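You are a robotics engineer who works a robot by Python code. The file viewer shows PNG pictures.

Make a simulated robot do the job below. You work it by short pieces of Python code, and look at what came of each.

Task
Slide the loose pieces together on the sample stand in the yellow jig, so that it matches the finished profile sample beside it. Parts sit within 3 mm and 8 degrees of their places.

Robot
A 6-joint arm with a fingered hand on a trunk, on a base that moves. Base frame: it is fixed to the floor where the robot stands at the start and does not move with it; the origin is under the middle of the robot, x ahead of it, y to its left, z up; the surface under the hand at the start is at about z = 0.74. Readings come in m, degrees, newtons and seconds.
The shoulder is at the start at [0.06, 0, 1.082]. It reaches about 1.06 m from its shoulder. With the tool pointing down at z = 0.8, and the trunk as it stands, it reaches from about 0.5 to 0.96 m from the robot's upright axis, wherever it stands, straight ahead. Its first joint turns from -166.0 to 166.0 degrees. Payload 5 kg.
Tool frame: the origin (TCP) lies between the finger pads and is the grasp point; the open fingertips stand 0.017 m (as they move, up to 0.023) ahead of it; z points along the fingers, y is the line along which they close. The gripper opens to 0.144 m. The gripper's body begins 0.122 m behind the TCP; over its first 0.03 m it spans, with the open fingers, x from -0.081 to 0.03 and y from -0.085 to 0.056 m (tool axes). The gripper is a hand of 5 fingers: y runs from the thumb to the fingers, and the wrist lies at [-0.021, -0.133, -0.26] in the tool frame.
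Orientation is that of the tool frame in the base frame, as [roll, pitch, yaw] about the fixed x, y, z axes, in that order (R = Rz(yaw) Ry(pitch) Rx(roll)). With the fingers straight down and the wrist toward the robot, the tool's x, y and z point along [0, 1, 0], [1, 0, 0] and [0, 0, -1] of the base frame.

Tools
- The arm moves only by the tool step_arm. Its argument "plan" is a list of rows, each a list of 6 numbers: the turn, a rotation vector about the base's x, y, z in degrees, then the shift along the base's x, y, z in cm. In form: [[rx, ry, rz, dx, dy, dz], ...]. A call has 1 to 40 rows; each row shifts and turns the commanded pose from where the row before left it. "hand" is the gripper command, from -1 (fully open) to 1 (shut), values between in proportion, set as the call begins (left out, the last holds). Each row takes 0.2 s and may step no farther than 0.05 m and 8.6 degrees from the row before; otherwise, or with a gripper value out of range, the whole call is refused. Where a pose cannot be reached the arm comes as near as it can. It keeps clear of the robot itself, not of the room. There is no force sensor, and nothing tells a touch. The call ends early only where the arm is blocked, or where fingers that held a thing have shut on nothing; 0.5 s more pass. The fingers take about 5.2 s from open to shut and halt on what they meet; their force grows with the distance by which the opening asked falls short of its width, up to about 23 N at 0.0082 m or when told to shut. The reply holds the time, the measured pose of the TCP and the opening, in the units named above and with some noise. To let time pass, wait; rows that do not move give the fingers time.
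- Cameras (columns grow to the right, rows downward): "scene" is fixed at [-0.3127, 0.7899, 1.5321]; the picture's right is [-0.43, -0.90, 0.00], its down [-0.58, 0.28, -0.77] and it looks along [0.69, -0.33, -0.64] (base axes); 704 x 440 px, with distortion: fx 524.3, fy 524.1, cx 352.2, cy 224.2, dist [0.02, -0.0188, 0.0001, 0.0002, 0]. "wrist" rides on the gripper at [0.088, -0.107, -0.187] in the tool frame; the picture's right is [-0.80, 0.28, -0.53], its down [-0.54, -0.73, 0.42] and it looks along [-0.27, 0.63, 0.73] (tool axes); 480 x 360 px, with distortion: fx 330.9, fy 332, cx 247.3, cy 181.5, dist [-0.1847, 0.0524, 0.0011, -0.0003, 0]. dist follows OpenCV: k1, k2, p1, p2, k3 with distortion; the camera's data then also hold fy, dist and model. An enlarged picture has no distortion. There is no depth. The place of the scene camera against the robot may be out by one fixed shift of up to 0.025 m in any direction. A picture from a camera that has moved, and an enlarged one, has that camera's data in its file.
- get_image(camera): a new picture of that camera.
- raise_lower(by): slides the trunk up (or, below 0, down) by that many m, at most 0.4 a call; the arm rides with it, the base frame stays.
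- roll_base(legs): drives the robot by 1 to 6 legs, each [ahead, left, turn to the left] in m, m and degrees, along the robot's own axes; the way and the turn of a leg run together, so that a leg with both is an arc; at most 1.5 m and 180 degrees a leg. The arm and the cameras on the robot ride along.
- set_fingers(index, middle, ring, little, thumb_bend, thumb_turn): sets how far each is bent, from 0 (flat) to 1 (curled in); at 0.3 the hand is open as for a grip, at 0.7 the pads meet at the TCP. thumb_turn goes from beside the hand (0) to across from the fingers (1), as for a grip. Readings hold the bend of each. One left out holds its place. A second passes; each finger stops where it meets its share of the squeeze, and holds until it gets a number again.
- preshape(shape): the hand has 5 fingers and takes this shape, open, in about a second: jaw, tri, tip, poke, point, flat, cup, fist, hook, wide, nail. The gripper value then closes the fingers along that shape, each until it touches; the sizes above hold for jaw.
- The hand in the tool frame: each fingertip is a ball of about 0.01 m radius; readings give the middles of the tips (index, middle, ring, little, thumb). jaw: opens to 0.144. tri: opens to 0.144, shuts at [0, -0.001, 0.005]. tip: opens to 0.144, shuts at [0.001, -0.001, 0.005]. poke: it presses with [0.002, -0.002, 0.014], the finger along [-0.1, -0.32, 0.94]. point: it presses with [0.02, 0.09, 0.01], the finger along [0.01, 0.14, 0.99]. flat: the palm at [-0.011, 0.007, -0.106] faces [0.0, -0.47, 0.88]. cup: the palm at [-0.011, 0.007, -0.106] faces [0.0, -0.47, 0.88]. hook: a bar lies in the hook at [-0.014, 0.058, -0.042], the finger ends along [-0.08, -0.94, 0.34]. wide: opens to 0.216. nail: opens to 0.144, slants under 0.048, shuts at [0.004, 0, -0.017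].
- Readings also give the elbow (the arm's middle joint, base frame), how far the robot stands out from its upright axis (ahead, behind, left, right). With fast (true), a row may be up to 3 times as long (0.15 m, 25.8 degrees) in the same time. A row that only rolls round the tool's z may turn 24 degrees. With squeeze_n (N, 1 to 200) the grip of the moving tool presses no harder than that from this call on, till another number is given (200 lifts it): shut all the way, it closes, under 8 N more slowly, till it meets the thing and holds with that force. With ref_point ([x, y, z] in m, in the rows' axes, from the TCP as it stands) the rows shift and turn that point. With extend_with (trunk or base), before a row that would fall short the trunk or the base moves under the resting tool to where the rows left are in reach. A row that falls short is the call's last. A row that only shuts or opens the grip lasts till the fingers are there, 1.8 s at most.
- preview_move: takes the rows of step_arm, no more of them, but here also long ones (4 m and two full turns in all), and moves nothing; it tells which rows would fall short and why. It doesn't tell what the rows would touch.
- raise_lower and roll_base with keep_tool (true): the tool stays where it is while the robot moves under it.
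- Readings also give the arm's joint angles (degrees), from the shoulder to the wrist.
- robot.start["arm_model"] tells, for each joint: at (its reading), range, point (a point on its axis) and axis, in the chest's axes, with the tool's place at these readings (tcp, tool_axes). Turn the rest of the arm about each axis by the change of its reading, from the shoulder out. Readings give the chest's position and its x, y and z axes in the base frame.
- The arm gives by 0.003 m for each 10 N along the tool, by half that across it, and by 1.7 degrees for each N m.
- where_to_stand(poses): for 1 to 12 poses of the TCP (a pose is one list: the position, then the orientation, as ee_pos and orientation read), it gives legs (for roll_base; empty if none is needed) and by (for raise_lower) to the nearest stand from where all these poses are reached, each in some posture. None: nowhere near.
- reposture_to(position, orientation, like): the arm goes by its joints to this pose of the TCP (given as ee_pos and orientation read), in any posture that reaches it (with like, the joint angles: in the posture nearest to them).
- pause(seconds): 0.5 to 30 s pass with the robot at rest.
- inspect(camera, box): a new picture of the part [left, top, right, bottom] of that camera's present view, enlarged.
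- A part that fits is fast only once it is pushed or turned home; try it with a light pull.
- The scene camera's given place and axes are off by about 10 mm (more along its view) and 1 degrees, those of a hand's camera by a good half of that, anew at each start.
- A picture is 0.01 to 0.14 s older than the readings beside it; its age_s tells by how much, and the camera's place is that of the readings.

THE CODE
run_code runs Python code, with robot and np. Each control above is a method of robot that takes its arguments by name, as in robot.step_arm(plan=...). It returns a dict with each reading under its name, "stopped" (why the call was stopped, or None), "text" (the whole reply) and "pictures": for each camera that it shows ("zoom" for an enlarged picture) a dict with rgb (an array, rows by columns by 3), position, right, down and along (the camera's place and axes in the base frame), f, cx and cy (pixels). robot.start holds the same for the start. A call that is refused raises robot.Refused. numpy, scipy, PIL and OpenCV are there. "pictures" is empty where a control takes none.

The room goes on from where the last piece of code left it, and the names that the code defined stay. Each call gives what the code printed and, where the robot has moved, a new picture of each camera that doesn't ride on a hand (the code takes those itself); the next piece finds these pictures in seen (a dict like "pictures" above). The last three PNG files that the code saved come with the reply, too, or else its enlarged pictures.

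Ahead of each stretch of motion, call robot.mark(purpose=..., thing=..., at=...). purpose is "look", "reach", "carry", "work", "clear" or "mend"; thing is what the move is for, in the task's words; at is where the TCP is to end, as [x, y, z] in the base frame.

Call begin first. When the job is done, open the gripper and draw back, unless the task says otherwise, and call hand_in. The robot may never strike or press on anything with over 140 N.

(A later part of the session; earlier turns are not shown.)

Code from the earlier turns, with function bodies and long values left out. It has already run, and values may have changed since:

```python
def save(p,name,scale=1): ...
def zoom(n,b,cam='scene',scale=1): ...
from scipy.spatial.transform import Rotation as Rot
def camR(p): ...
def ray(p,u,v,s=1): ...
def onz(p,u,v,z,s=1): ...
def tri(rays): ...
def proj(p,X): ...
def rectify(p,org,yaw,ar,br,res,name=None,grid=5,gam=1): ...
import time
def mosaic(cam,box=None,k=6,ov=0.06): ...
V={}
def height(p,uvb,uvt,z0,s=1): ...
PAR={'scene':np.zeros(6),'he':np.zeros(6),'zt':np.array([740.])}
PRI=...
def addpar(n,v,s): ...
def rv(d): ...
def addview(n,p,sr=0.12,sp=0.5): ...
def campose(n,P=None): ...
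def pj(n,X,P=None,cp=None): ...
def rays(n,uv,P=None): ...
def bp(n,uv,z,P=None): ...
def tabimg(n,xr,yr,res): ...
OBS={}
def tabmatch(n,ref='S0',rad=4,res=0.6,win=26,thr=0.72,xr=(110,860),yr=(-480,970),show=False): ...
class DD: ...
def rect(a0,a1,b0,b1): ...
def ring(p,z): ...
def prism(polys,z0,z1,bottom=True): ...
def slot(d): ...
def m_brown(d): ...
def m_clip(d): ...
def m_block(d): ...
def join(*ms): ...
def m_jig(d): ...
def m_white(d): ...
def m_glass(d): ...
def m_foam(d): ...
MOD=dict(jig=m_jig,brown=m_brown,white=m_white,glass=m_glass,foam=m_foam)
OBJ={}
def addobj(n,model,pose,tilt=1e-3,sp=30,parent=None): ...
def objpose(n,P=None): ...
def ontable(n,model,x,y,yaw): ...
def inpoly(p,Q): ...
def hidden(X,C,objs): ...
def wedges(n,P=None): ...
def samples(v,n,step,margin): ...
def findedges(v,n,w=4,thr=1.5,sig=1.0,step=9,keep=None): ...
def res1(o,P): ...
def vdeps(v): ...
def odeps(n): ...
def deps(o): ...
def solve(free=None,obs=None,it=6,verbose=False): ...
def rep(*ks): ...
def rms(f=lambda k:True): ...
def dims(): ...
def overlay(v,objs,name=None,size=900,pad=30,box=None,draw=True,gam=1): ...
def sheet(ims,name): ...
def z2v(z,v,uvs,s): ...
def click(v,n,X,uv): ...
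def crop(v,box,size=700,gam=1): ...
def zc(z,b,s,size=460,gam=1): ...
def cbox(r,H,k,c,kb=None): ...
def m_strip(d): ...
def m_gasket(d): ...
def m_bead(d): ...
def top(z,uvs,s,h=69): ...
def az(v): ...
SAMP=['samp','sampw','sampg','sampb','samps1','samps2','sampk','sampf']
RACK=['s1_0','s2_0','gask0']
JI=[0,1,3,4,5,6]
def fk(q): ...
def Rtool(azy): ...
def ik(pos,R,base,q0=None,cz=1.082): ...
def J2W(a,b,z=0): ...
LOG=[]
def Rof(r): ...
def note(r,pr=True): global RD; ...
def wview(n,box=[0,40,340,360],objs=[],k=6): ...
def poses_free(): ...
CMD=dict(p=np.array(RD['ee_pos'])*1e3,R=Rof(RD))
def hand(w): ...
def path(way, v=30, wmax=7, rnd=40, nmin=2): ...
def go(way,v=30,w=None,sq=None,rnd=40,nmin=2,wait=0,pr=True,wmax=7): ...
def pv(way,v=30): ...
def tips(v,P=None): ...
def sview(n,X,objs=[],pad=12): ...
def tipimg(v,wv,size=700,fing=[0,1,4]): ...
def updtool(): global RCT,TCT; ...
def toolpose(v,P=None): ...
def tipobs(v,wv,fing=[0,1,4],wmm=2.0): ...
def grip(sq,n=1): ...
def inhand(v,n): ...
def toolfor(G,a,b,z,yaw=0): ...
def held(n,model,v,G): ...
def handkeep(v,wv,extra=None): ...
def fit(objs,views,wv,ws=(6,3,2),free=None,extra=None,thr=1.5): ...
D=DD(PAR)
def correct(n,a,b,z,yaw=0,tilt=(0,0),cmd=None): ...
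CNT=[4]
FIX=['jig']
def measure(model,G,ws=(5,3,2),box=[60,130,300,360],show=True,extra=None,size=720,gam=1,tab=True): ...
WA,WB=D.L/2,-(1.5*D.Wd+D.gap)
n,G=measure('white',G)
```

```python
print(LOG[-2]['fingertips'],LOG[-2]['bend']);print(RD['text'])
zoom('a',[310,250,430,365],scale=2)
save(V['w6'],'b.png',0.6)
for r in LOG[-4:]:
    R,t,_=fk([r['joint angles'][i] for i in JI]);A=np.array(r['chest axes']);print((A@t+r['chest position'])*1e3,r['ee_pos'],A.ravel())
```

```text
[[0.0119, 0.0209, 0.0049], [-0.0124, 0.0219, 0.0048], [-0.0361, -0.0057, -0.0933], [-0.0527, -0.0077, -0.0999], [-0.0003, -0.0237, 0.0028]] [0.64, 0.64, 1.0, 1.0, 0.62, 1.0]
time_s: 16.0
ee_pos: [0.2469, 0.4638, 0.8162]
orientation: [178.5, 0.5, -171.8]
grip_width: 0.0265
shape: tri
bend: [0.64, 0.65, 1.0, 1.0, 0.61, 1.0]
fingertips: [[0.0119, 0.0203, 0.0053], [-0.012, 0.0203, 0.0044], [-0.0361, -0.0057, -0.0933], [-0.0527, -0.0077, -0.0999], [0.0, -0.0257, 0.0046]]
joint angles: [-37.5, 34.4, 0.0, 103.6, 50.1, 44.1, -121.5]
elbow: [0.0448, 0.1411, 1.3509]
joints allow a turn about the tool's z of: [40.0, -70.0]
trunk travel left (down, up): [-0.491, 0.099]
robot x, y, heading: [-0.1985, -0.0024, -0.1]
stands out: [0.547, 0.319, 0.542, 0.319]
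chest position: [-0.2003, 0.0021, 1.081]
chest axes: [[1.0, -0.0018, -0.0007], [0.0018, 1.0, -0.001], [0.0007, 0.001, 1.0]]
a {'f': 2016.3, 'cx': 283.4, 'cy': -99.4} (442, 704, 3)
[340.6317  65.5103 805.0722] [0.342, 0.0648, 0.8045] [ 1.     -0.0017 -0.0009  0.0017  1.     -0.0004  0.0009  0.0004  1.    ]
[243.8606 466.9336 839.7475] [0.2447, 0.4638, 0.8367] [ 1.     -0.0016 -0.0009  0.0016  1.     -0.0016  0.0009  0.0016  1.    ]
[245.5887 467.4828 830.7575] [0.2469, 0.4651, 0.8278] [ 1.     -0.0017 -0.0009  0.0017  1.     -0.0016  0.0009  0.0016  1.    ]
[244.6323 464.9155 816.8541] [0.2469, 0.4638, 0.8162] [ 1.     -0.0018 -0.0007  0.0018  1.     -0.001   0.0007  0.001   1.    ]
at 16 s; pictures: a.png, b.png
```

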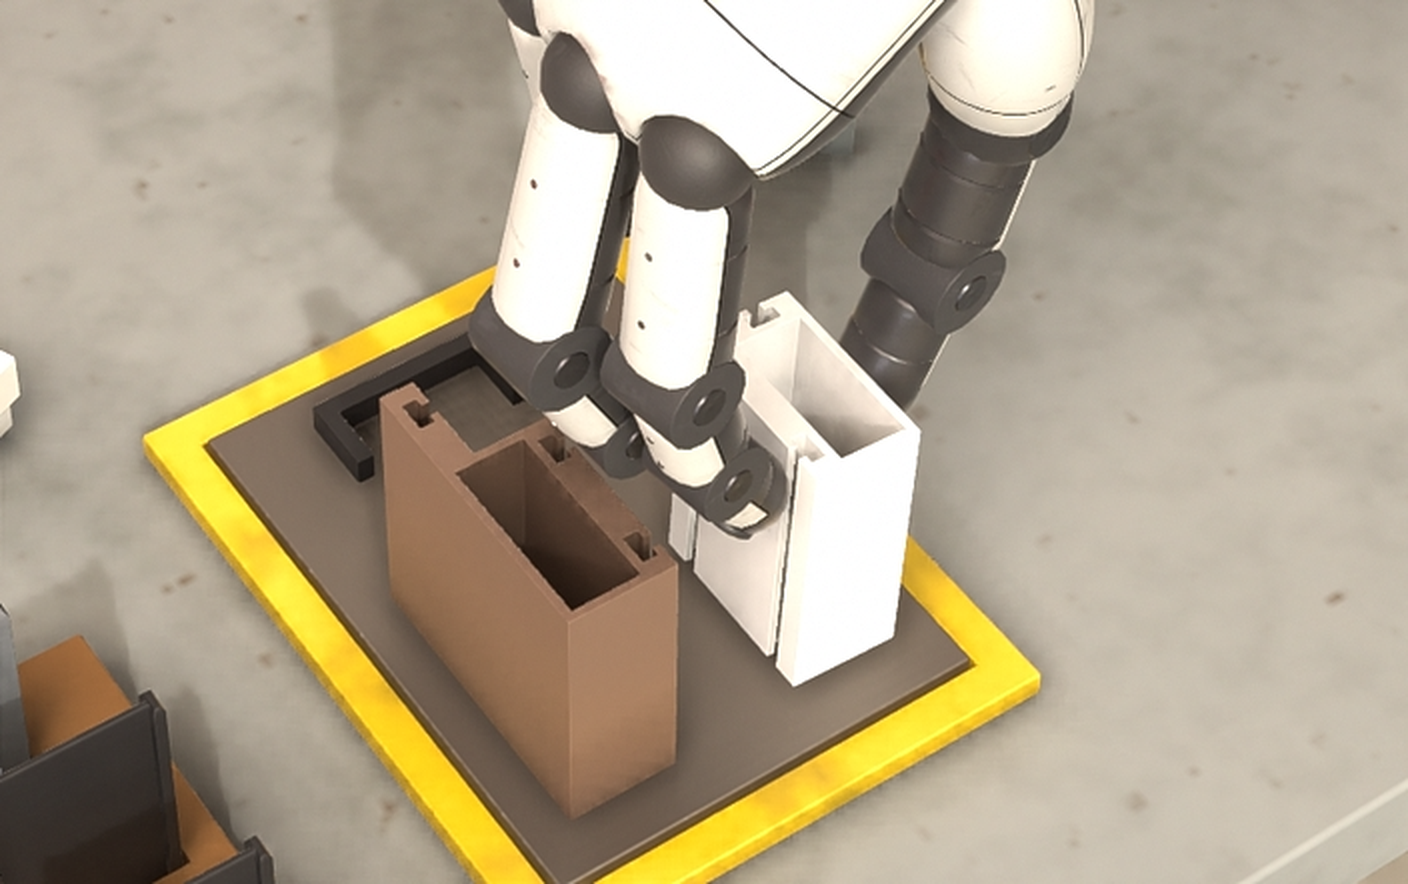

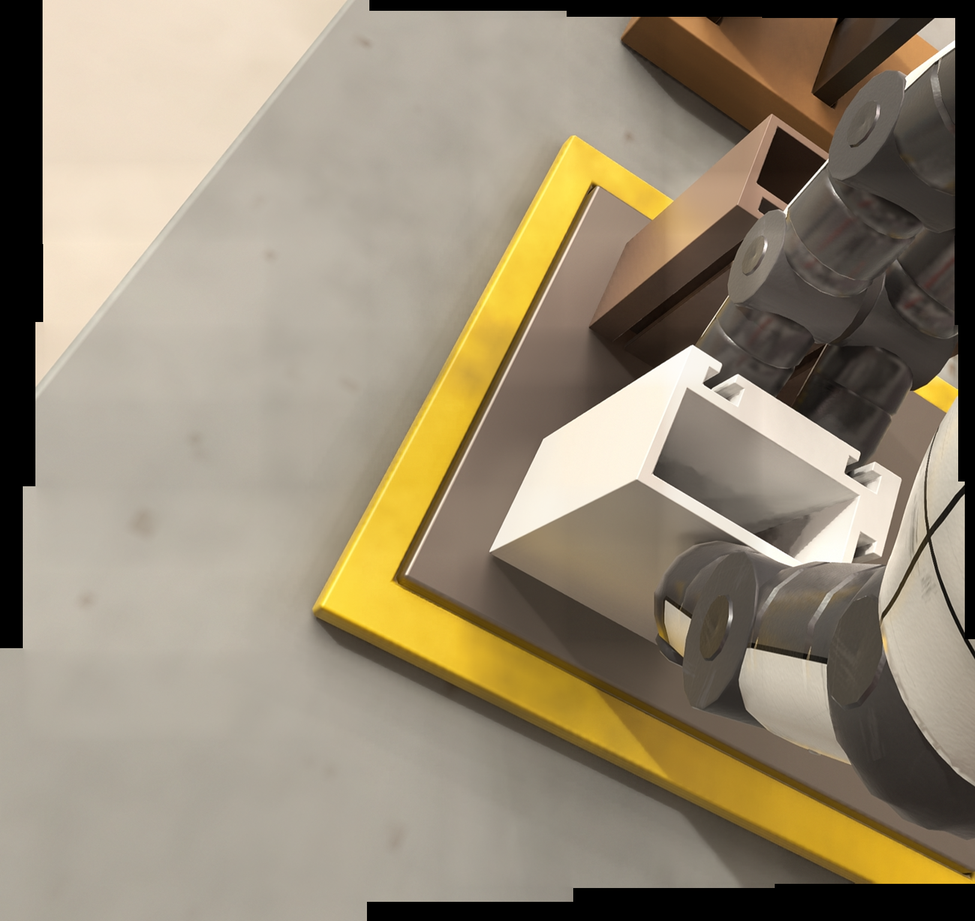

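```python
Rj,tj=objpose('jig');Rt,tt=toolpose('w6')
for nm,a,b in [('DIP',(738,485),(755,255)),('PIP',(709,405),(866,122)),('thumbIP',(970,291),(714,635))]:
    o1,d1=rays('S0',z2v('a','S0',[a],2));o2,d2=rays('w6',np.array([b])/0.6);x,e=tri([(o1,d1[0]),(o2,d2[0])]);print(nm,(x-tj)@Rj,(x-tt)@Rt,np.round(e,2))
print((tips('w6')-tj)@Rj)
```

```text
DIP [  3.2067 -47.0538  81.0777] [ 24.7621  31.1863 -14.2727] [0.11 0.11]
PIP [  0.4055 -36.642  116.176 ] [ 27.3555  42.5023 -49.1061] [0.03 0.03]
thumbIP [  15.2545 -120.5281   88.2869] [ 12.0003 -41.9634 -23.3197] [0.45 0.45]
[[  16.1454  -57.5317   61.3334]
 [  40.0357  -57.768    62.4373]
 [  63.0506  -86.5604  159.6146]
 [  79.574   -88.882   166.3008]
 [  27.6399 -103.6381   60.9127]]
at 16 s; pictures: none, as the robot has not moved
```

```python
Aax,Bax,Zax=objpose('jig')[0].T
robot.mark(purpose='work',thing='white shell',at=list((CMD['p']+Bax*2.0)/1e3))
go([(CMD['p']+Bax*2.0,CMD['R'])],v=5,sq=16)
n,G=measure('white',G,ws=(10,6,3,2))
print(RD['fingertips'])
```

```text
t 16.8 pos [246.2 464.2 815.9] ori [178.6, 0.5, -171.7] w 0.0244 q [-37.8, 34.4, 0.0, 103.5, 49.8, 44.0, -121.1] cz 1.0809 stop None
  rows 2 read-cmd [ 0.66 -1.47  3.98] [ 0.75  0.05 -0.04]
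w7 matches 20 of 20 mean shift [ 0.9133 -0.4428] ncc 0.8190357267856598
n_w7 [ 0.09  0.03  0.03  0.66 -1.1   0.04] +- [0.05 0.03 0.03 0.05 0.1  0.09]
o_white7 [ 26.46 -76.82   1.3   -0.65   3.13  -0.21] +- [0.03 0.03 0.04 0.03 0.02 0.03]
w7/S0 n40 0.15; w7/jig n260 0.41; w7/white7 n339 0.44; S7/white7 n169 0.39
moved in hand [-0.54 -0.77  0.24] [ 0.24 -0.41  0.33]  tool-cmd (jig axes) [-0.18 -0.26  3.18] [ 0.95 -0.06  0.03]
[[0.012, 0.0193, 0.0058], [-0.0125, 0.0187, 0.0044], [-0.0361, -0.0057, -0.0933], [-0.0527, -0.0077, -0.0999], [0.0, -0.0257, 0.0046]]
at 17 s; pictures: scene, a.png
```

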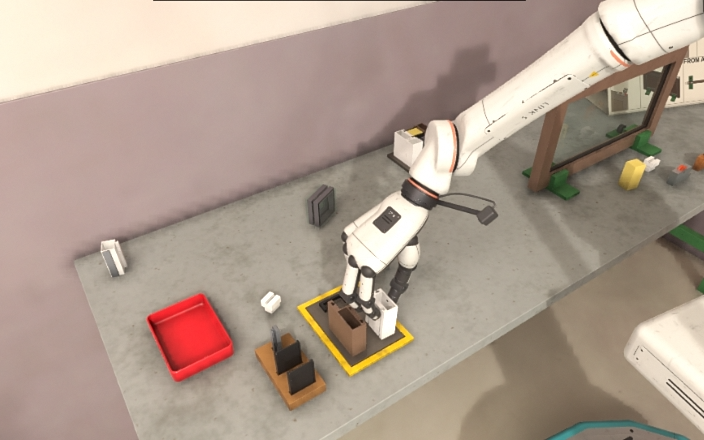

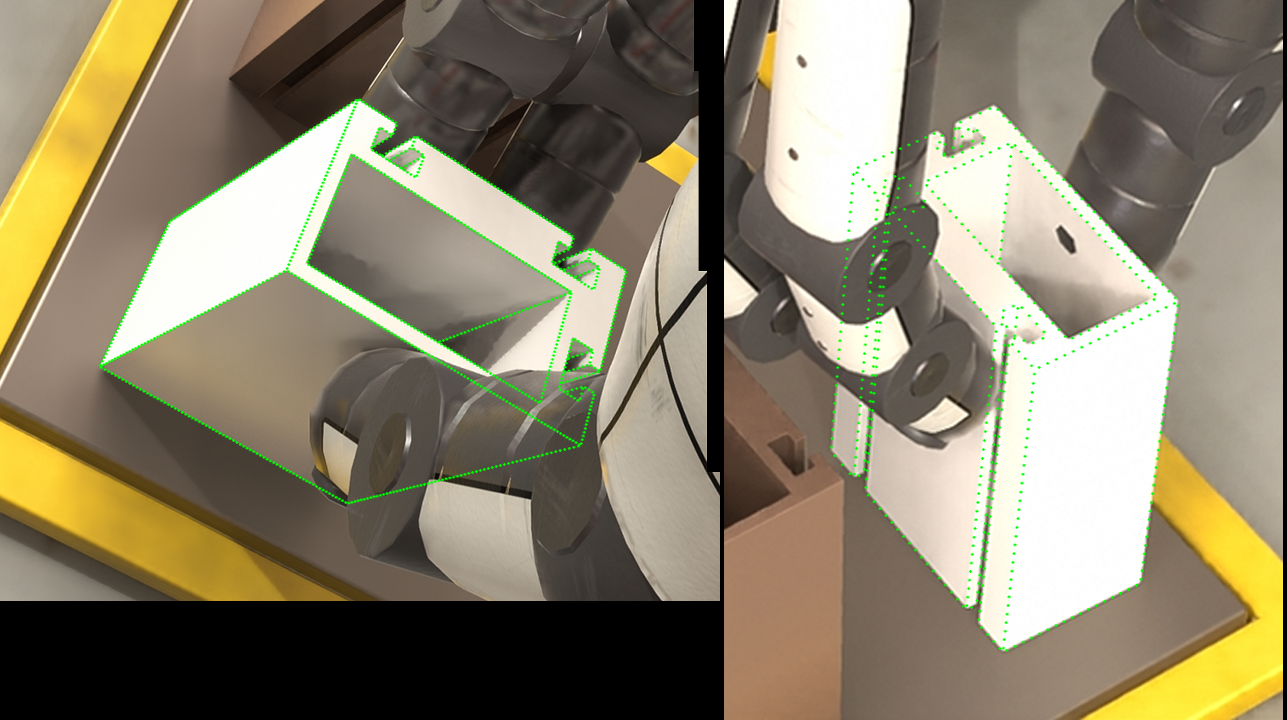

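```python
robot.mark(purpose='clear',thing='white shell',at=list((CMD['p']-Bax*2.5)/1e3))
go([(CMD['p']-Bax*2.5,CMD['R'])],v=5,w=35,wait=1)
print(RD['fingertips'])
def still(model,pose,ws=(8,5,3,2),box=[60,100,300,360],show=True,extra=None,gam=1,wrist=True):
    CNT[0]+=1;i=CNT[0];w,s,n='w%d'%i,'S%d'%i,'%s%d'%(model,i)
    prev=[k for k in PAR if k[:3]=='n_w'][-1]
    wview(w,box=box,objs=FIX+[n]);V[w]['cmd']=dict(CMD);PAR['n_'+w]=PAR[prev].copy()
    tabmatch(w,rad=6,thr=.65,xr=(90,800),yr=(200,950));solve(['n_'+w]);fit(FIX[:1],[w],w,free=['n_'+w],ws=(4,2))
    addobj(n,model,pose,tilt=5,sp=5,parent='jig')
    sview(s,np.r_[wedges(n).reshape(-1,3),[J2W(0,0,70),J2W(78,0,70),J2W(0,-92,70),J2W(78,-92,70),J2W(0,-29,30)]],objs=FIX+[n],pad=6)
    fit([n],[s],w,ws=ws,extra=extra)
    if wrist: fit([n],[w,s],w,ws=ws[-3:],extra=extra)
    rep('n_'+w,'o_'+n);rms(lambda k:k[1] in(w,s));Rt,tt=toolpose(w);Rj=objpose('jig')[0]
    print('tool-cmd (jig axes)',np.round((tt-CMD['p'])@Rj,2),np.round(Rot.from_matrix(Rt@CMD['R'].T).as_rotvec(degrees=True)@Rj,2))
    if show: sheet(([overlay(w,[n],size=720,pad=130,gam=gam)] if wrist else [])+[overlay(s,[n],size=720,pad=60,gam=gam)],'a.png')
    return n
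n=still('white',[26.2,-77.3,0.5,-0.2,1.2,0],ws=(10,6,3,2))
```

```text
t 17.9 pos [246.5 461.8 813.6] ori [178.8, 0.4, -171.8] w 0.033 q [-37.6, 34.4, 0.0, 103.6, 49.8, 43.9, -121.0] cz 1.0809 stop None
  rows 2 read-cmd [ 0.58 -1.4   1.68] [ 0.54  0.12 -0.15]
[[0.0125, 0.0251, 0.0058], [-0.0133, 0.0197, 0.0035], [-0.0361, -0.0057, -0.0933], [-0.0527, -0.0077, -0.0999], [-0.0001, -0.0311, 0.0039]]
w8 matches 25 of 25 mean shift [-1.8217 -0.1776] ncc 0.8309183096885682
Traceback (most recent call last):
  File "code12", line 91, in findedges
    I,uv,d,X=samples(v,n,step,4)
             ~~~~~~~^^^^^^^^^^^^
  File "code12", line 86, in samples
    ok=~hidden(X,campose(v)[1],set([n]+V[v].get('objs',[])))&(uv[:,0]>8)&(uv[:,1]>8)&(uv[:,0]<w-9)&(uv[:,1]<h-9)
        ~~~~~~^^^^^^^^^^^^^^^^^^^^^^^^^^^^^^^^^^^^^^^^^^^^^^
  File "code12", line 65, in hidden
    R,t=objpose(n);x=(X-t)@R;c=(C-t)@R;D=c-x;D/=np.linalg.norm(D,axis=1)[:,None];x=x+D*0.25
        ~~~~~~~^^^
  File "code12", line 51, in objpose
    P=P or PAR;q=P['o_'+n];R=rv([0,0,q[3]])@rv([q[4],q[5],0]);t=q[:3]
                 ~^^^^^^^^
KeyError: 'o_white8'
at 19 s; pictures: scene, 327_zoom.png, 328_zoom.png, 329_zoom.png
```

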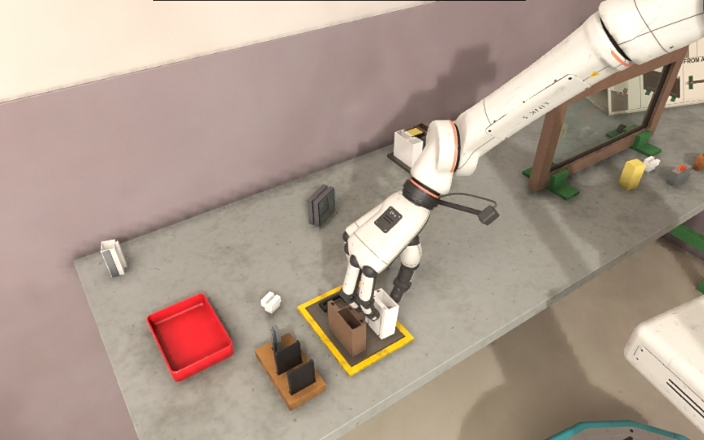

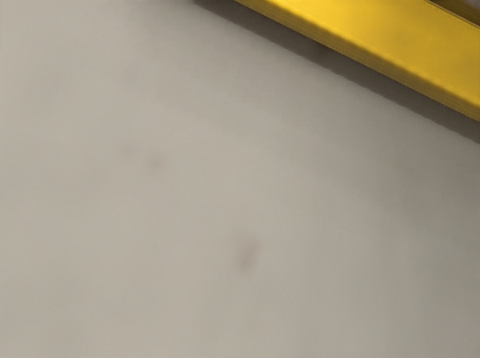

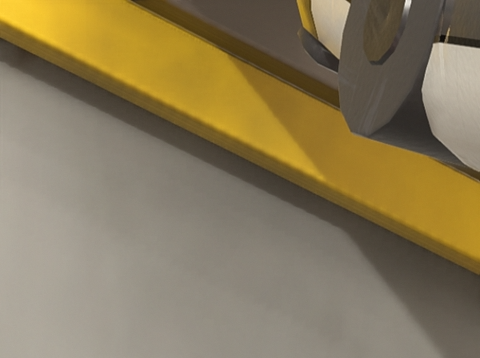

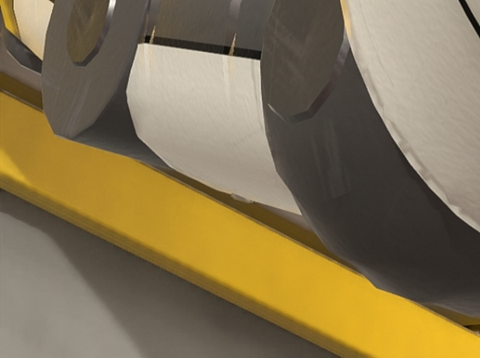

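```python
def still(model,pose,ws=(8,5,3,2),box=[60,100,300,360],show=True,extra=None,gam=1,wrist=True):
    CNT[0]+=1;i=CNT[0];w,s,n='w%d'%i,'S%d'%i,'%s%d'%(model,i)
    prev=[k for k in PAR if k[:3]=='n_w'][-1]
    addobj(n,model,pose,tilt=5,sp=5,parent='jig')
    wview(w,box=box,objs=FIX+[n]);V[w]['cmd']=dict(CMD);PAR['n_'+w]=PAR[prev].copy()
    tabmatch(w,rad=6,thr=.65,xr=(90,800),yr=(200,950));solve(['n_'+w]);fit(FIX[:1],[w],w,free=['n_'+w],ws=(4,2))
    sview(s,np.r_[wedges(n).reshape(-1,3),[J2W(0,0,70),J2W(78,0,70),J2W(0,-92,70),J2W(78,-92,70),J2W(0,-29,30)]],objs=FIX+[n],pad=6)
    fit([n],[s],w,ws=ws,extra=extra)
    if wrist: fit([n],[w,s],w,ws=ws[-3:],extra=extra)
    rep('n_'+w,'o_'+n);rms(lambda k:k[1] in(w,s));Rt,tt=toolpose(w);Rj=objpose('jig')[0]
    print('tool-cmd (jig axes)',np.round((tt-CMD['p'])@Rj,2),np.round(Rot.from_matrix(Rt@CMD['R'].T).as_rotvec(degrees=True)@Rj,2))
    if show: sheet(([overlay(w,[n],size=720,pad=130,gam=gam)] if wrist else [])+[overlay(s,[n],size=720,pad=60,gam=gam)],'a.png')
    return n
V['w8']['objs']=['jig']
n=still('white',[26.2,-77.3,1,-0.4,3,0],ws=(10,6,3,2))
print((tips('w9')-tj)@Rj)
```

```text
w9 matches 22 of 22 mean shift [0.8345 0.8217] ncc 0.792479087005962
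n_w9 [ 0.19  0.08  0.01 -0.35 -0.14 -1.03] +- [0.04 0.03 0.03 0.05 0.09 0.09]
o_white9 [ 26.59 -76.53   0.79  -0.     5.57   0.14] +- [0.03 0.03 0.04 0.03 0.02 0.03]
w9/S0 n44 0.15; w9/jig n268 0.35; S9/white9 n184 0.72; w9/white9 n393 0.68
tool-cmd (jig axes) [ 0.   -1.47  1.88] [ 0.78 -0.04 -0.17]
[[  15.4089  -55.1982   59.1286]
 [  41.1332  -60.916    61.5068]
 [  62.8523  -88.9449  157.8287]
 [  79.3747  -91.2771  164.5139]
 [  27.4314 -111.5534   59.7307]]
at 19 s; pictures: a.png
```

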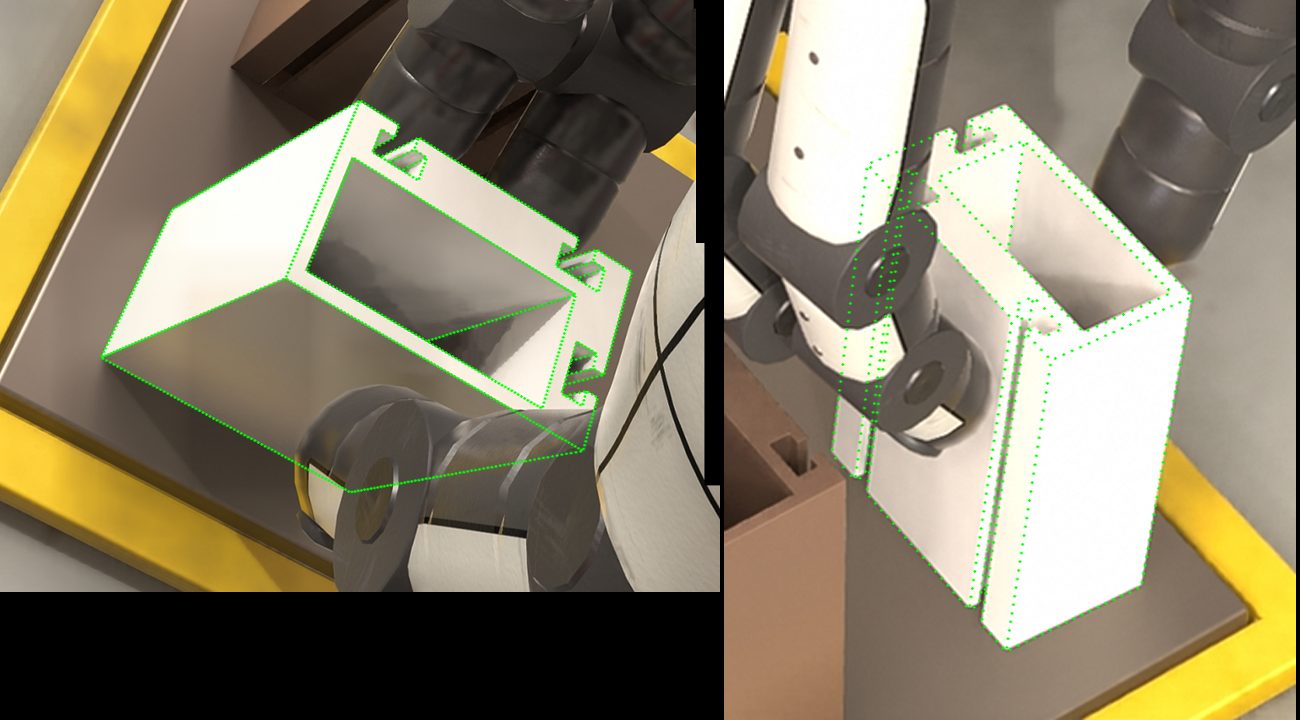

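```python
p1=CMD['p']+[0,0,42]
robot.mark(purpose='clear',thing='white shell',at=list(p1/1e3))
go([(p1,CMD['R'])],v=9)
print(RD['fingertips'])
n=still('white',[26.4,-76.9,0,0,0,0],ws=(8,5,3,2))
```

```text
t 21.1 pos [245.1 461.5 856.1] ori [179.3, 0.4, -171.7] w 0.036 q [-37.8, 30.3, 0.0, 103.1, 43.4, 46.6, -114.8] cz 1.0808 stop None
  rows 7 read-cmd [-0.82 -1.7   2.18] [ 0.05  0.05 -0.05]
[[0.012, 0.0266, 0.0062], [-0.012, 0.0275, 0.0061], [-0.0353, -0.0113, -0.0801], [-0.0524, -0.0113, -0.0883], [0.0002, -0.0295, 0.0039]]
w10 matches 34 of 35 mean shift [-0.4604 -0.9089] ncc 0.8505145521724925
n_w10 [ 0.04  0.15 -0.01 -0.73 -0.75 -0.93] +- [0.01 0.02 0.02 0.04 0.06 0.08]
o_white10 [ 26.33 -77.09  -0.7    0.4    0.1    0.18] +- [0.03 0.02 0.04 0.04 0.02 0.03]
w10/S0 n68 0.15; w10/jig n364 0.42; S10/white10 n201 1.04; w10/white10 n326 0.44
tool-cmd (jig axes) [0.24 1.   0.06] [ 0.25  0.1  -0.14]
at 21 s; pictures: scene, a.png
```

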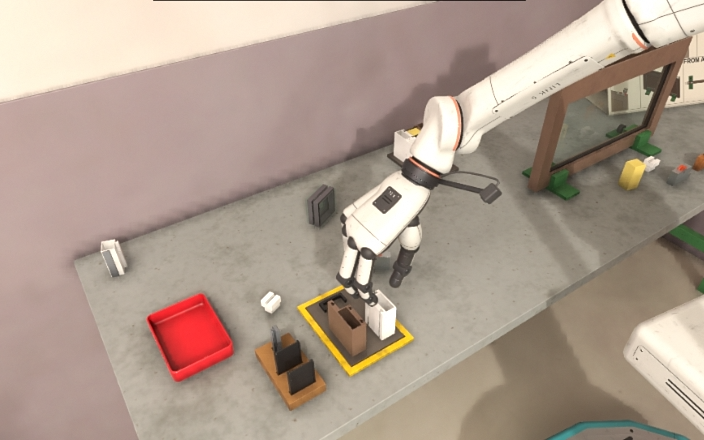

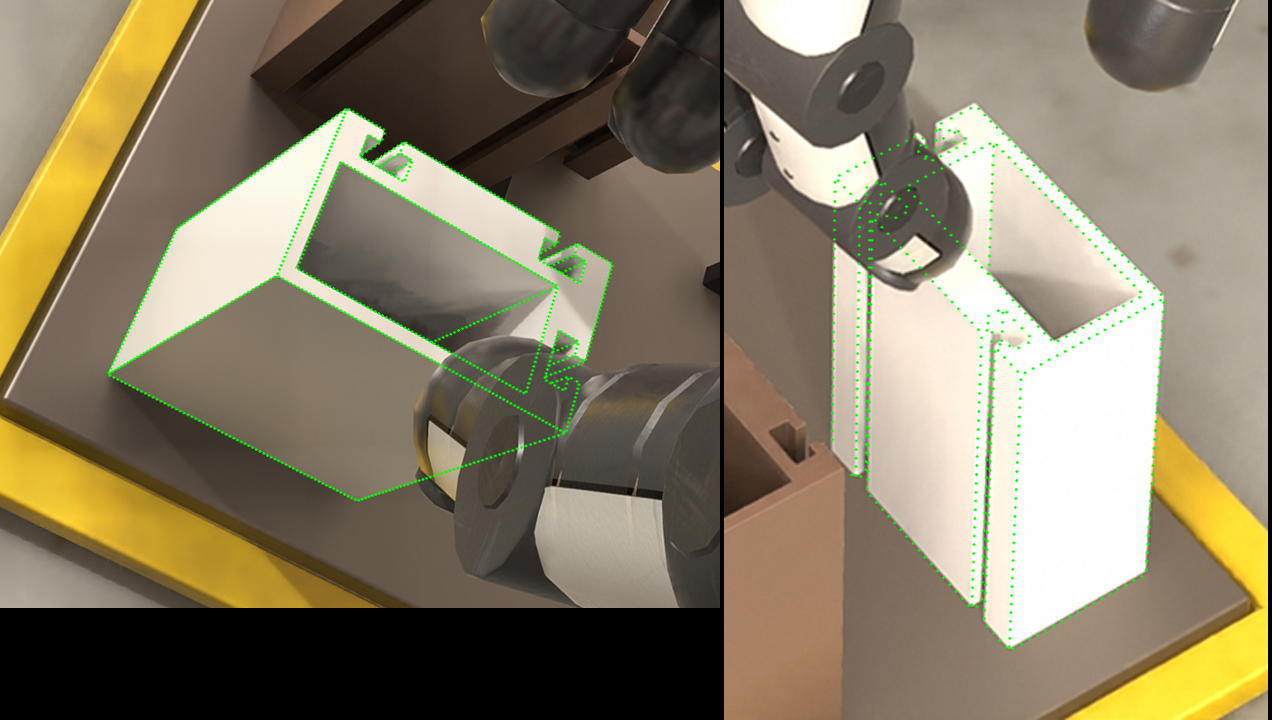

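```python
PRI['o_white10']=(np.array([26,-77.5,0,0,0,0.]),np.array([5,5,.03,5,.02,.02]));FIX[:]=['jig','white10']
Ro,to=objpose('s1_0');print(to,PAR['o_s1_0'])
robot.mark(purpose='reach',thing='first black strip',at=[to[0]/1e3,to[1]/1e3,0.807])
r=note(robot.preshape(shape='tip'));print(r['fingertips'])
Rg=Rtool(PAR['o_jig'][3]+90)
go([(np.array([to[0],to[1]-1.5,845]),Rg)],v=26,w=60);print(RD['fingertips'])
CNT[0]+=1;w='w%d'%CNT[0];wview(w,objs=FIX+RACK);V[w]['cmd']=dict(CMD);tabmatch(w,rad=8,thr=.65,xr=(60,800),yr=(200,950));solve(['n_'+w]);save(V[w],'a.png',.35);print(w)
```

```text
[182.6938 638.342  743.8424] [182.6938 638.342    3.5795   8.7056  -0.0153   0.0059]
t 22.0 pos [245.  461.5 855.9] ori [179.3, 0.2, -171.8] w 0.1416 q [-37.8, 30.3, 0.0, 103.1, 43.5, 46.6, -114.8] cz 1.0808 stop None
[[0.001, 0.0795, 0.0044], [-0.0123, -0.0062, -0.0607], [-0.0355, -0.0095, -0.0782], [-0.0517, -0.0122, -0.0882], [0.0001, -0.0822, 0.0036]]
t 25.1 pos [183.5 635.5 843.3] ori [-180.0, -0.2, -171.1] w 0.0592 q [-54.2, 42.6, 0.0, 83.4, 36.7, 41.1, -90.3] cz 1.0809 stop None
  rows 10 read-cmd [ 0.81 -1.34 -1.7 ] [-0.03  0.2   0.14]
[[0.0001, 0.0397, 0.0061], [-0.0117, -0.0059, -0.066], [-0.0355, -0.0095, -0.0782], [-0.0516, -0.0121, -0.0879], [0.0004, -0.0419, 0.0033]]
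w11 matches 19 of 19 mean shift [-1.5087  0.1814] ncc 0.8615147534169649
w11
at 25 s; pictures: scene, a.png
```

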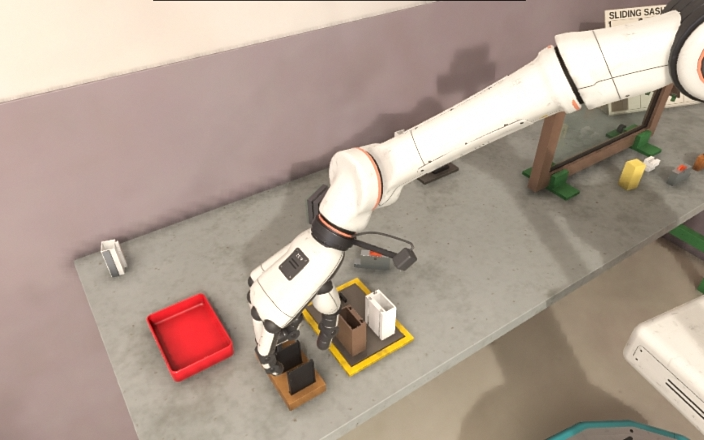

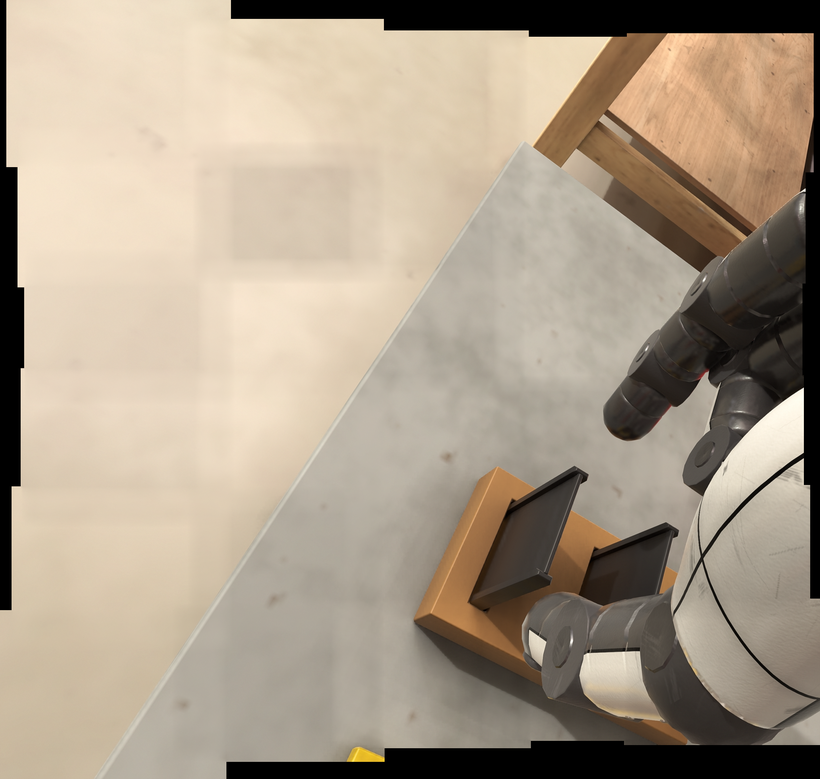

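```python
addpar('bias',[0,0],1.0)
_fe=findedges
def findedges(v,n,w=4,thr=1.5,sig=1.0,step=9,keep=None):
    k=_fe(v,n,w,thr,sig,step,keep)
    if k:
        o=OBS[('edge',v,n)];U=pj(v,wedges(n).reshape(-1,3)).reshape(-1,2,2)[o['I']];d=U[:,1]-U[:,0];d/=np.linalg.norm(d,axis=1)[:,None];nr=np.c_[-d[:,1],d[:,0]]
        h,ww=V[v]['mask'].shape
        def val(u): u=np.clip(np.round(u).astype(int),0,[ww-1,h-1]);return V[v]['rgb'][u[:,1],u[:,0]].astype(float).mean(1)
        a,b=val(o['uv']+3*nr),val(o['uv']-3*nr);o['c']=(a-b)/(a+b+1)
    return k
_r1=res1
def res1(o,P):
    r=_r1(o,P)
    if 'c' in o: r=r+P['bias'][int(V[o['v']]['cam']=='wrist')]*o['c']/o['sig']
    return r
_dp=deps
def deps(o): return _dp(o)|({'bias'} if 'c' in o else set())
Rj,tj=objpose('jig');zT=PAR['zt'][0]
def W2J(X): R,t=objpose('jig');return (X-t)@R
print('frame',W2J(top('jig',[(360,47),(139,153),(333,404),(568,269)],1,6)))
print('stand',W2J(top('jig',[(355,66),(169,157),(339,372),(536,262)],1,tj[2]-zT)),tj[2]-zT)
for h in(18,20,22): print('rack',W2J(top('rack',[(375,323),(694,164),(1035,640),(700,828)],2,h))[:,:2].ravel())
print(W2J(top('rack',[(386,388),(1038,700)],2,0)))
for k in list(OBS):
    if k[1] in('w6','w7','w8','w9','S6','S7','S9'): OBS.pop(k)
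for v in('w6','w7','w8','w9'): V[v]['rgb']=V[v]['mask']=None
sview('S11',np.r_[wedges('jig').reshape(-1,3),wedges('white10').reshape(-1,3),wedges('s1_0').reshape(-1,3),tips('w11')],objs=FIX+RACK)
sheet([overlay('w11',RACK,size=700,pad=150),overlay('w10',FIX,size=700)],'a.png')
```

```text
frame [[ 157.6238 -115.7995   -3.1329]
 [ 157.9882   22.9596   -3.1328]
 [ -25.9368   22.8471   -3.1328]
 [ -25.6868 -115.3164   -3.1328]]
stand [[ 144.5958 -103.752    -0.0001]
 [ 144.3162   12.5283   -0.    ]
 [ -14.8072   12.1389    0.    ]
 [ -15.4164 -103.2696   -0.    ]] 9.132775987110335
rack [102.4584 137.2615 102.2068  69.719  -24.9597  69.9003 -24.6005 136.6436]
rack [100.9391 137.7051 100.6882  70.3424 -26.1397  70.5233 -25.7814 137.0889]
rack [ 99.4198 138.1487  99.1696  70.9659 -27.3197  71.1462 -26.9624 137.5341]
[[101.242  138.0451  -9.1328]
 [-25.1781  70.2569  -9.1327]]
at 25 s; pictures: a.png
```

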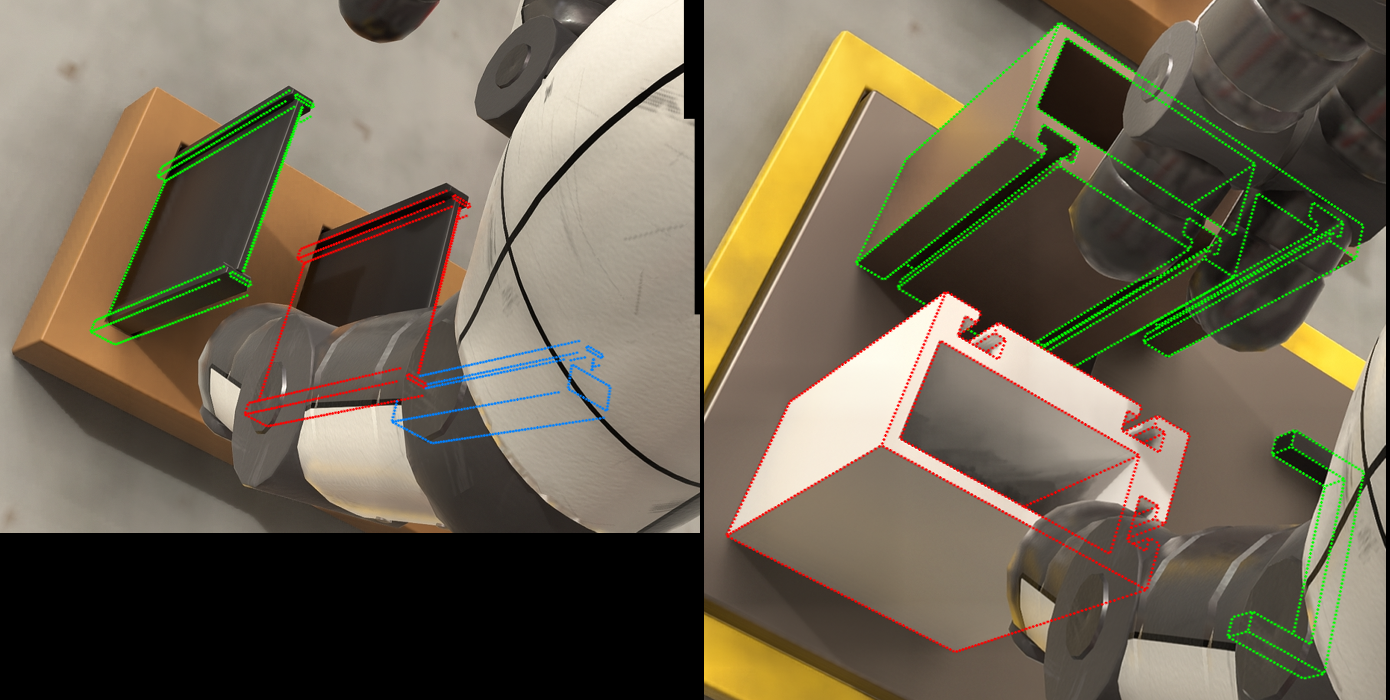

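```python
for k,(v,s) in dict(rk_l=(126.8,1),rk_w=(67.3,1),rk_h=(19.3,1),fr_l=(184,1),fr_w=(138.6,1),fr_h=(6,1),bH=(70,1),bL=(52,.3),bW=(29,.3)).items(): addpar('d_'+k,v,s)
def m_rack(d): return prism([rect(-d.rk_l/2,d.rk_l/2,-d.rk_w/2,d.rk_w/2)],0,d.rk_h)
def m_frame(d): return prism([rect(-d.fr_l/2,d.fr_l/2,-d.fr_w/2,d.fr_w/2)],0,d.fr_h)
def m_brown(d):
    s=slot(d);L=d.bL;W=d.bW
    o=[(0,0),(0,-W)]+[(d.sa+u,-W+v) for u,v in s]+[(L-d.sa+u,-W+v) for u,v in s]+[(L,-W),(L,-d.lipT)]+[(d.sg+u,-d.lipT+v) for u,v in s]+[(d.LL,-d.lipT),(d.LL,0)]
    return prism([o,rect(d.wall,L-d.wall,-W+d.lipT,-d.wall)],0,d.bH)
MOD.update(rack=m_rack,frame=m_frame,brown=m_brown)
ontable('rack','rack',*J2W(37.9,104)[:2],PAR['o_jig'][3]);ontable('frame','frame',*J2W(66,-46.3)[:2],PAR['o_jig'][3])
for n_ in RACK: PRI['o_'+n_][1][2]=5
for v in('S0','S11','w11'): V[v]['objs']=V[v]['objs']+['rack']
for k in PRI:
    if k[:3]=='n_w': PRI[k]=(np.zeros(6),np.array([.12]*3+[.7]*3))
for w_ in(5,3,2):
    findedges('S0','rack',w_);findedges('S0','frame',w_);solve(['o_rack','o_frame']+['d_'+k for k in('rk_l','rk_w','rk_h','fr_l','fr_w','fr_h')])
fit(['rack'],['w11'],'w11',free=['n_w11'],ws=(8,4,2))
for n_ in RACK[:2]:
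    q=PAR['o_'+n_];dv=objpose(n_)[1]+[0,0,60]-campose('S0')[1];q[:3]+=dv/dv[2]*(6-q[2])
fit(RACK[:2],['w11','S11'],'w11',ws=(6,4,2))
t=time.time()
for it in range(2):
    for n_ in SAMP+['jig','white0','bead0','glass0','foam0','rack','frame']+RACK: findedges('S0',n_,2)
    for n_ in SAMP: findedges('w0',n_,2.5)
    for v,ns,wv in [('w1',['white0','glass0'],'w1'),('w2',['white0'],'w2'),('w4',['jig','frame','white4'],'w4'),('S4',['jig','white4'],'w4'),('w5',['jig','frame','white5'],'w5'),('S5',['white5'],'w5'),
        ('w10',['jig','frame','white10','rack'],'w10'),('S10',['white10'],'w10'),('w11',['rack']+RACK[:2],'w11'),('S11',['jig','white10','s1_0'],'w11')]:
        for n_ in ns:
            if not findedges(v,n_,(5-2*it) if v[0]=='w' else 2.5,keep=handkeep(v,wv)): OBS.pop(('edge',v,n_),None)
    updtool();tipobs('w11','w11',[0],1.5);tipobs('S11','w11',[4],2)
    solve(it=3)
print(time.time()-t)
rep('scene','he','zt','bias',*['n_w%d'%i for i in(0,1,2,3,4,5,10,11)],'o_jig','o_white10','o_s1_0','o_s2_0');rms(lambda k:k[1] in('w10','S10','w11','S11'));dims()
sheet([overlay('w11',RACK[:2],size=700,pad=50,gam=.6),tipimg('S11','w11',fing=[0,4])],'a.png')
```

```text
3.1722350120544434
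scene [  0.26  -0.55   0.5   12.22 -22.61 -23.52] +- [0.01 0.01 0.05 0.61 0.7  0.52]
he [ 0.28  0.39  0.03 -2.6  -0.98  0.1 ] +- [0.05 0.05 0.06 0.25 0.29 0.33]
zt [739.77] +- [0.43]
bias [0.6  0.43] +- [0.1  0.08]
n_w0 [ 0.06 -0.01 -0.02  0.52 -0.92 -0.04] +- [0.05 0.05 0.04 0.36 0.38 0.28]
n_w1 [ 0.15 -0.01 -0.05  0.44 -0.14 -0.08] +- [0.04 0.04 0.04 0.33 0.32 0.27]
n_w2 [ 0.1  -0.06 -0.    0.5  -0.25 -0.19] +- [0.05 0.04 0.04 0.34 0.29 0.26]
n_w3 [ 0.01  0.03  0.02 -0.69  0.02 -0.1 ] +- [0.09 0.06 0.05 0.35 0.31 0.39]
n_w4 [-0.02 -0.1  -0.1   0.71  0.04  0.19] +- [0.04 0.05 0.04 0.31 0.29 0.26]
n_w5 [ 0.05  0.01  0.01 -0.55  0.6   1.05] +- [0.05 0.05 0.04 0.31 0.29 0.26]
n_w10 [-0.03  0.08  0.03 -0.13 -0.02 -0.76] +- [0.04 0.05 0.04 0.31 0.29 0.26]
n_w11 [ 0.08 -0.3   0.05 -0.82  0.67 -0.05] +- [0.06 0.06 0.05 0.42 0.35 0.28]
o_jig [207.65 537.   748.88   8.58  -0.    -0.  ] +- [0.36 0.32 0.43 0.06 0.   0.  ]
o_white10 [ 26.39 -77.14  -0.03   0.47   0.01   0.  ] +- [0.04 0.05 0.03 0.04 0.02 0.02]
o_s1_0 [182.97 638.39   5.55   8.65  -0.1   -0.37] +- [0.43 0.37 0.22 0.08 0.08 0.09]
o_s2_0 [227.45 645.09   5.15   8.6   -0.13  -0.29] +- [0.44 0.36 0.23 0.17 0.11 0.13]
w10/S0 n68 0.16; w10/jig n365 0.65; S10/white10 n202 0.45; w10/white10 n331 0.32; w11/S0 n38 0.19; w11/rack n232 1.12; w11/s1_0 n190 0.27; w11/s2_0 n115 0.12; S11/s1_0 n104 0.19; S11/s2_0 n31 0.13; w10/frame n405 0.53; w10/rack n162 1.76; S11/jig n179 1.70; S11/white10 n261 0.40; w11/w11 n24 0.12; S11/w11 n22 0.56
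{'H': 69.87, 'L': 51.89, 'Wd': 28.86, 'wall': 2.28, 'LL': 77.61, 'lipT': 8.32, 'sa': 8.93, 'sg': 69.12, 'cw': 8.38, 'cd': 4.0, 'nw': 3.6, 'nd': 2.03, 'gap': 34.31, 'sb': 9.93, 'bk_c': 0.61, 'bk_h1': 9.79, 'bk_h2': 14.06, 'bk_ch': 2.34, 'cl_a0': 111.91, 'cl_a1': 128.54, 'cl_a2': 133.51, 'cl_b': 36.73, 'cl_wi': 41.01, 'cl_wo': 49.37, 'cl_h': 8.07, 'gl_l': 68.82, 'gl_t': 39.48, 'gl_p': 5.33, 'gl_h': 69.22, 'bd_l': 25.68, 'bd_w': 30.98, 'bd_wall': 1.48, 'bd_h': 69.56, 'fo_a': 29.98, 'fo_b': 32.18, 'fo_h': 68.82, 'fo_c': 0.56, 'fo_ch': 1.14, 'st_l': 45.08, 'ht': 2.83, 'hw': 6.89, 'tw': 2.11, 'ck': 1.04, 'ch': 1.59, 'st_h': 70.1, 'ga_a': 13.89, 'ga_b0': 4.62, 'ga_b1': 12.11, 'bd_rb': 10.04, 'bd_r': 4.55, 'bd_la0': -3.2, 'bd_la1': 10.73, 'bd_lt': 4.04, 'rk_l': 127.2, 'rk_w': 67.33, 'rk_h': 19.77, 'fr_l': 183.0, 'fr_w': 139.18, 'fr_h': 7.44, 'bH': 70.01, 'bL': 51.78, 'bW': 28.78}
at 25 s; pictures: a.png
```

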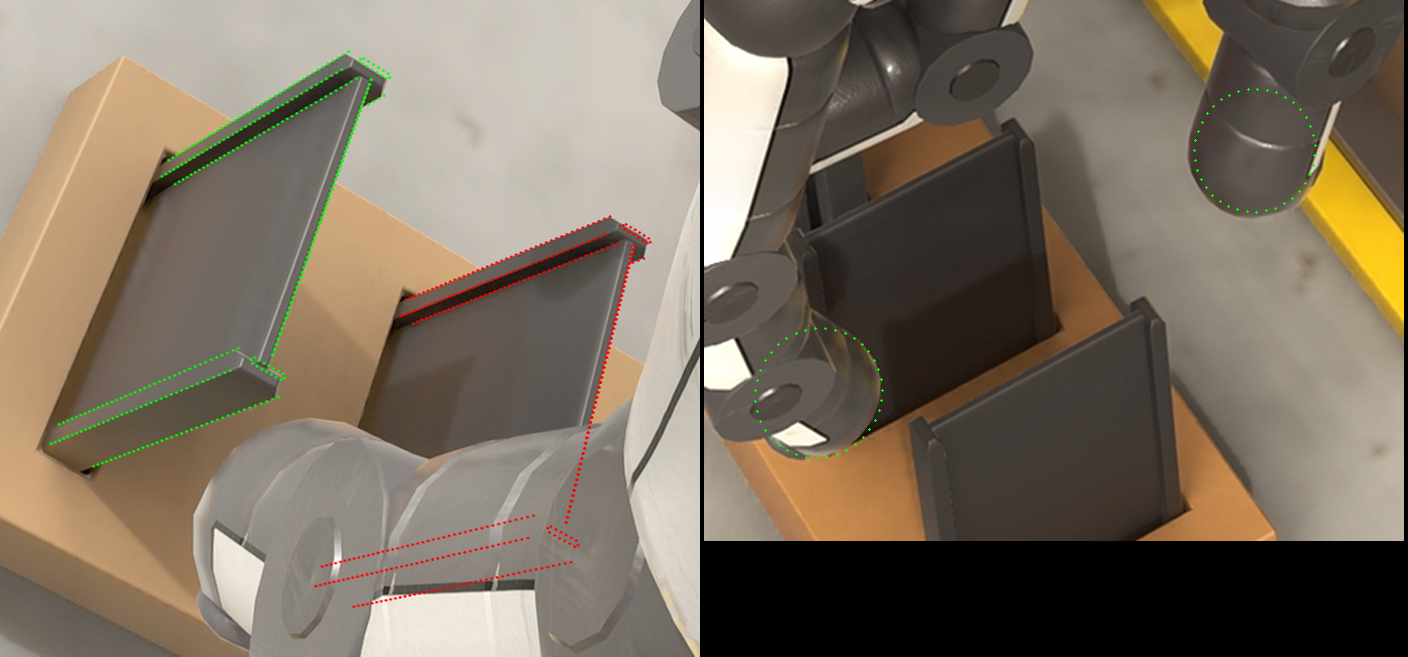

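```python
EP=[0]
def newepoch(keepviews):
    # freeze what was seen so far under old names; FIX objects get fresh poses
    sfx='_e%d'%EP[0];EP[0]+=1;ren={n:n+sfx for n in FIX}
    for n,m in ren.items():
        OBJ[m]=dict(OBJ[n]);OBJ[m]['parent']=ren.get(OBJ[n]['parent'],OBJ[n]['parent']);PAR['o_'+m]=PAR['o_'+n].copy();PRI['o_'+m]=(PRI['o_'+n][0].copy(),PRI['o_'+n][1].copy())
    for k in list(OBS):
        if k[0]=='edge' and k[1] not in keepviews:
            if k[2] in ren: o=OBS.pop(k);o['n']=ren[k[2]];OBS[('edge',k[1],o['n'])]=o
            elif OBJ[k[2]]['parent']=='jig': OBJ[k[2]]['parent']=ren['jig']
newepoch(['w10','S10','w11','S11'])
fit(['jig'],['S11'],'w11',ws=(4,2))
for n_ in RACK:
    q=PAR['o_'+n_];dv=objpose(n_)[1]+[0,0,60]-campose('S0')[1];q[:3]+=dv/dv[2]*(4-q[2]);q[4:]=0;PRI['o_'+n_][1][4:]=.05
addpar('d_ck',.8,.1);addpar('d_ch',2.2,.3);addpar('d_st_h',70,.1)
for it in range(3):
    for n_ in ['jig_e0','rack','frame']+RACK: findedges('S0',n_,2)
    for v,ns,wv in [('w10',['jig','frame','white10','rack'],'w10'),('S10',['white10','jig'],'w10'),('w11',['rack']+RACK[:2],'w11'),('S11',['jig','white10','s1_0'],'w11')]:
        for n_ in ns: findedges(v,n_,(5-it) if v[0]=='w' else 2,keep=handkeep(v,wv))
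    tipobs('S11','w11',[4],2);solve(it=3)
rep('scene','he','zt','bias',*['n_w%d'%i for i in(4,5,10,11)],'o_jig_e0','o_jig','o_white10','o_s1_0','o_s2_0');rms(lambda k:k[1] in('w10','S10','w11','S11'));dims()
c=pj('w11',objpose('s1_0')[1]+objpose('s1_0')[0]@[0,-21,68])[0];c2=pj('w11',objpose('s1_0')[1]+objpose('s1_0')[0]@[0,21,68])[0]
sheet([overlay('w11',RACK[:1],size=450,box=[*(u-50),*(u+50)],gam=.6) for u in(c,c2)]+[overlay('w11',['rack','s1_0'],size=600)],'a.png')
```

```text
scene [  0.26  -0.55   0.51  12.16 -22.8  -23.59] +- [0.01 0.01 0.05 0.61 0.7  0.52]
he [ 0.31  0.37  0.04 -2.51 -0.85 -0.01] +- [0.05 0.05 0.06 0.25 0.29 0.33]
zt [739.92] +- [0.43]
bias [0.43 0.29] +- [0.1  0.08]
n_w4 [-0.   -0.09 -0.11  0.69  0.07 -0.08] +- [0.04 0.05 0.04 0.31 0.29 0.26]
n_w5 [ 0.09  0.    0.01 -0.6   0.61  0.77] +- [0.05 0.05 0.04 0.31 0.29 0.26]
n_w10 [-0.08  0.05  0.02 -0.2   0.   -0.53] +- [0.05 0.05 0.04 0.31 0.29 0.26]
n_w11 [ 0.13 -0.15  0.07 -0.68  0.42  0.3 ] +- [0.06 0.06 0.05 0.42 0.35 0.28]
o_jig_e0 [207.47 536.74 749.07   8.62  -0.    -0.  ] +- [0.36 0.32 0.43 0.06 0.   0.  ]
o_jig [207.67 537.31 749.02   8.62  -0.    -0.  ] +- [0.36 0.32 0.43 0.06 0.   0.  ]
o_white10 [ 26.19 -77.49  -0.01   0.45  -0.01   0.01] +- [0.04 0.05 0.03 0.05 0.02 0.02]
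o_s1_0 [183.47 637.82   4.09   8.08  -0.07  -0.04] +- [0.43 0.36 0.15 0.1  0.04 0.05]
o_s2_0 [228.11 644.55   3.88   8.28  -0.01  -0.02] +- [0.44 0.35 0.17 0.18 0.05 0.05]
w10/S0 n68 0.13; w10/jig n367 0.48; S10/white10 n203 0.52; w10/white10 n331 0.27; w11/S0 n38 0.23; w11/rack n236 1.14; w11/s1_0 n127 0.94; w11/s2_0 n63 0.29; S11/s1_0 n103 0.49; S11/s2_0 n31 0.45; w10/frame n405 0.68; w10/rack n164 1.88; S11/jig n181 0.31; S11/white10 n263 0.34; w11/w11 n24 0.13; S11/w11 n22 0.74; S10/jig n249 0.27
{'H': 69.91, 'L': 51.88, 'Wd': 28.86, 'wall': 2.31, 'LL': 77.83, 'lipT': 8.32, 'sa': 8.92, 'sg': 69.24, 'cw': 8.37, 'cd': 3.99, 'nw': 3.59, 'nd': 2.04, 'gap': 34.16, 'sb': 9.93, 'bk_c': 0.58, 'bk_h1': 9.56, 'bk_h2': 13.93, 'bk_ch': 2.38, 'cl_a0': 112.02, 'cl_a1': 128.68, 'cl_a2': 133.68, 'cl_b': 36.85, 'cl_wi': 40.82, 'cl_wo': 49.7, 'cl_h': 7.83, 'gl_l': 68.79, 'gl_t': 39.44, 'gl_p': 5.31, 'gl_h': 69.17, 'bd_l': 25.69, 'bd_w': 30.99, 'bd_wall': 1.49, 'bd_h': 69.56, 'fo_a': 29.99, 'fo_b': 32.17, 'fo_h': 68.75, 'fo_c': 0.54, 'fo_ch': 1.08, 'st_l': 44.97, 'ht': 2.99, 'hw': 5.61, 'tw': 2.06, 'ck': 1.02, 'ch': 2.13, 'st_h': 70.01, 'ga_a': 13.73, 'ga_b0': 4.55, 'ga_b1': 12.04, 'bd_rb': 10.1, 'bd_r': 4.5, 'bd_la0': -3.2, 'bd_la1': 10.71, 'bd_lt': 4.02, 'rk_l': 127.1, 'rk_w': 67.37, 'rk_h': 19.81, 'fr_l': 183.01, 'fr_w': 139.15, 'fr_h': 7.43, 'bH': 69.89, 'bL': 51.83, 'bW': 28.83}
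at 25 s; pictures: a.png
```

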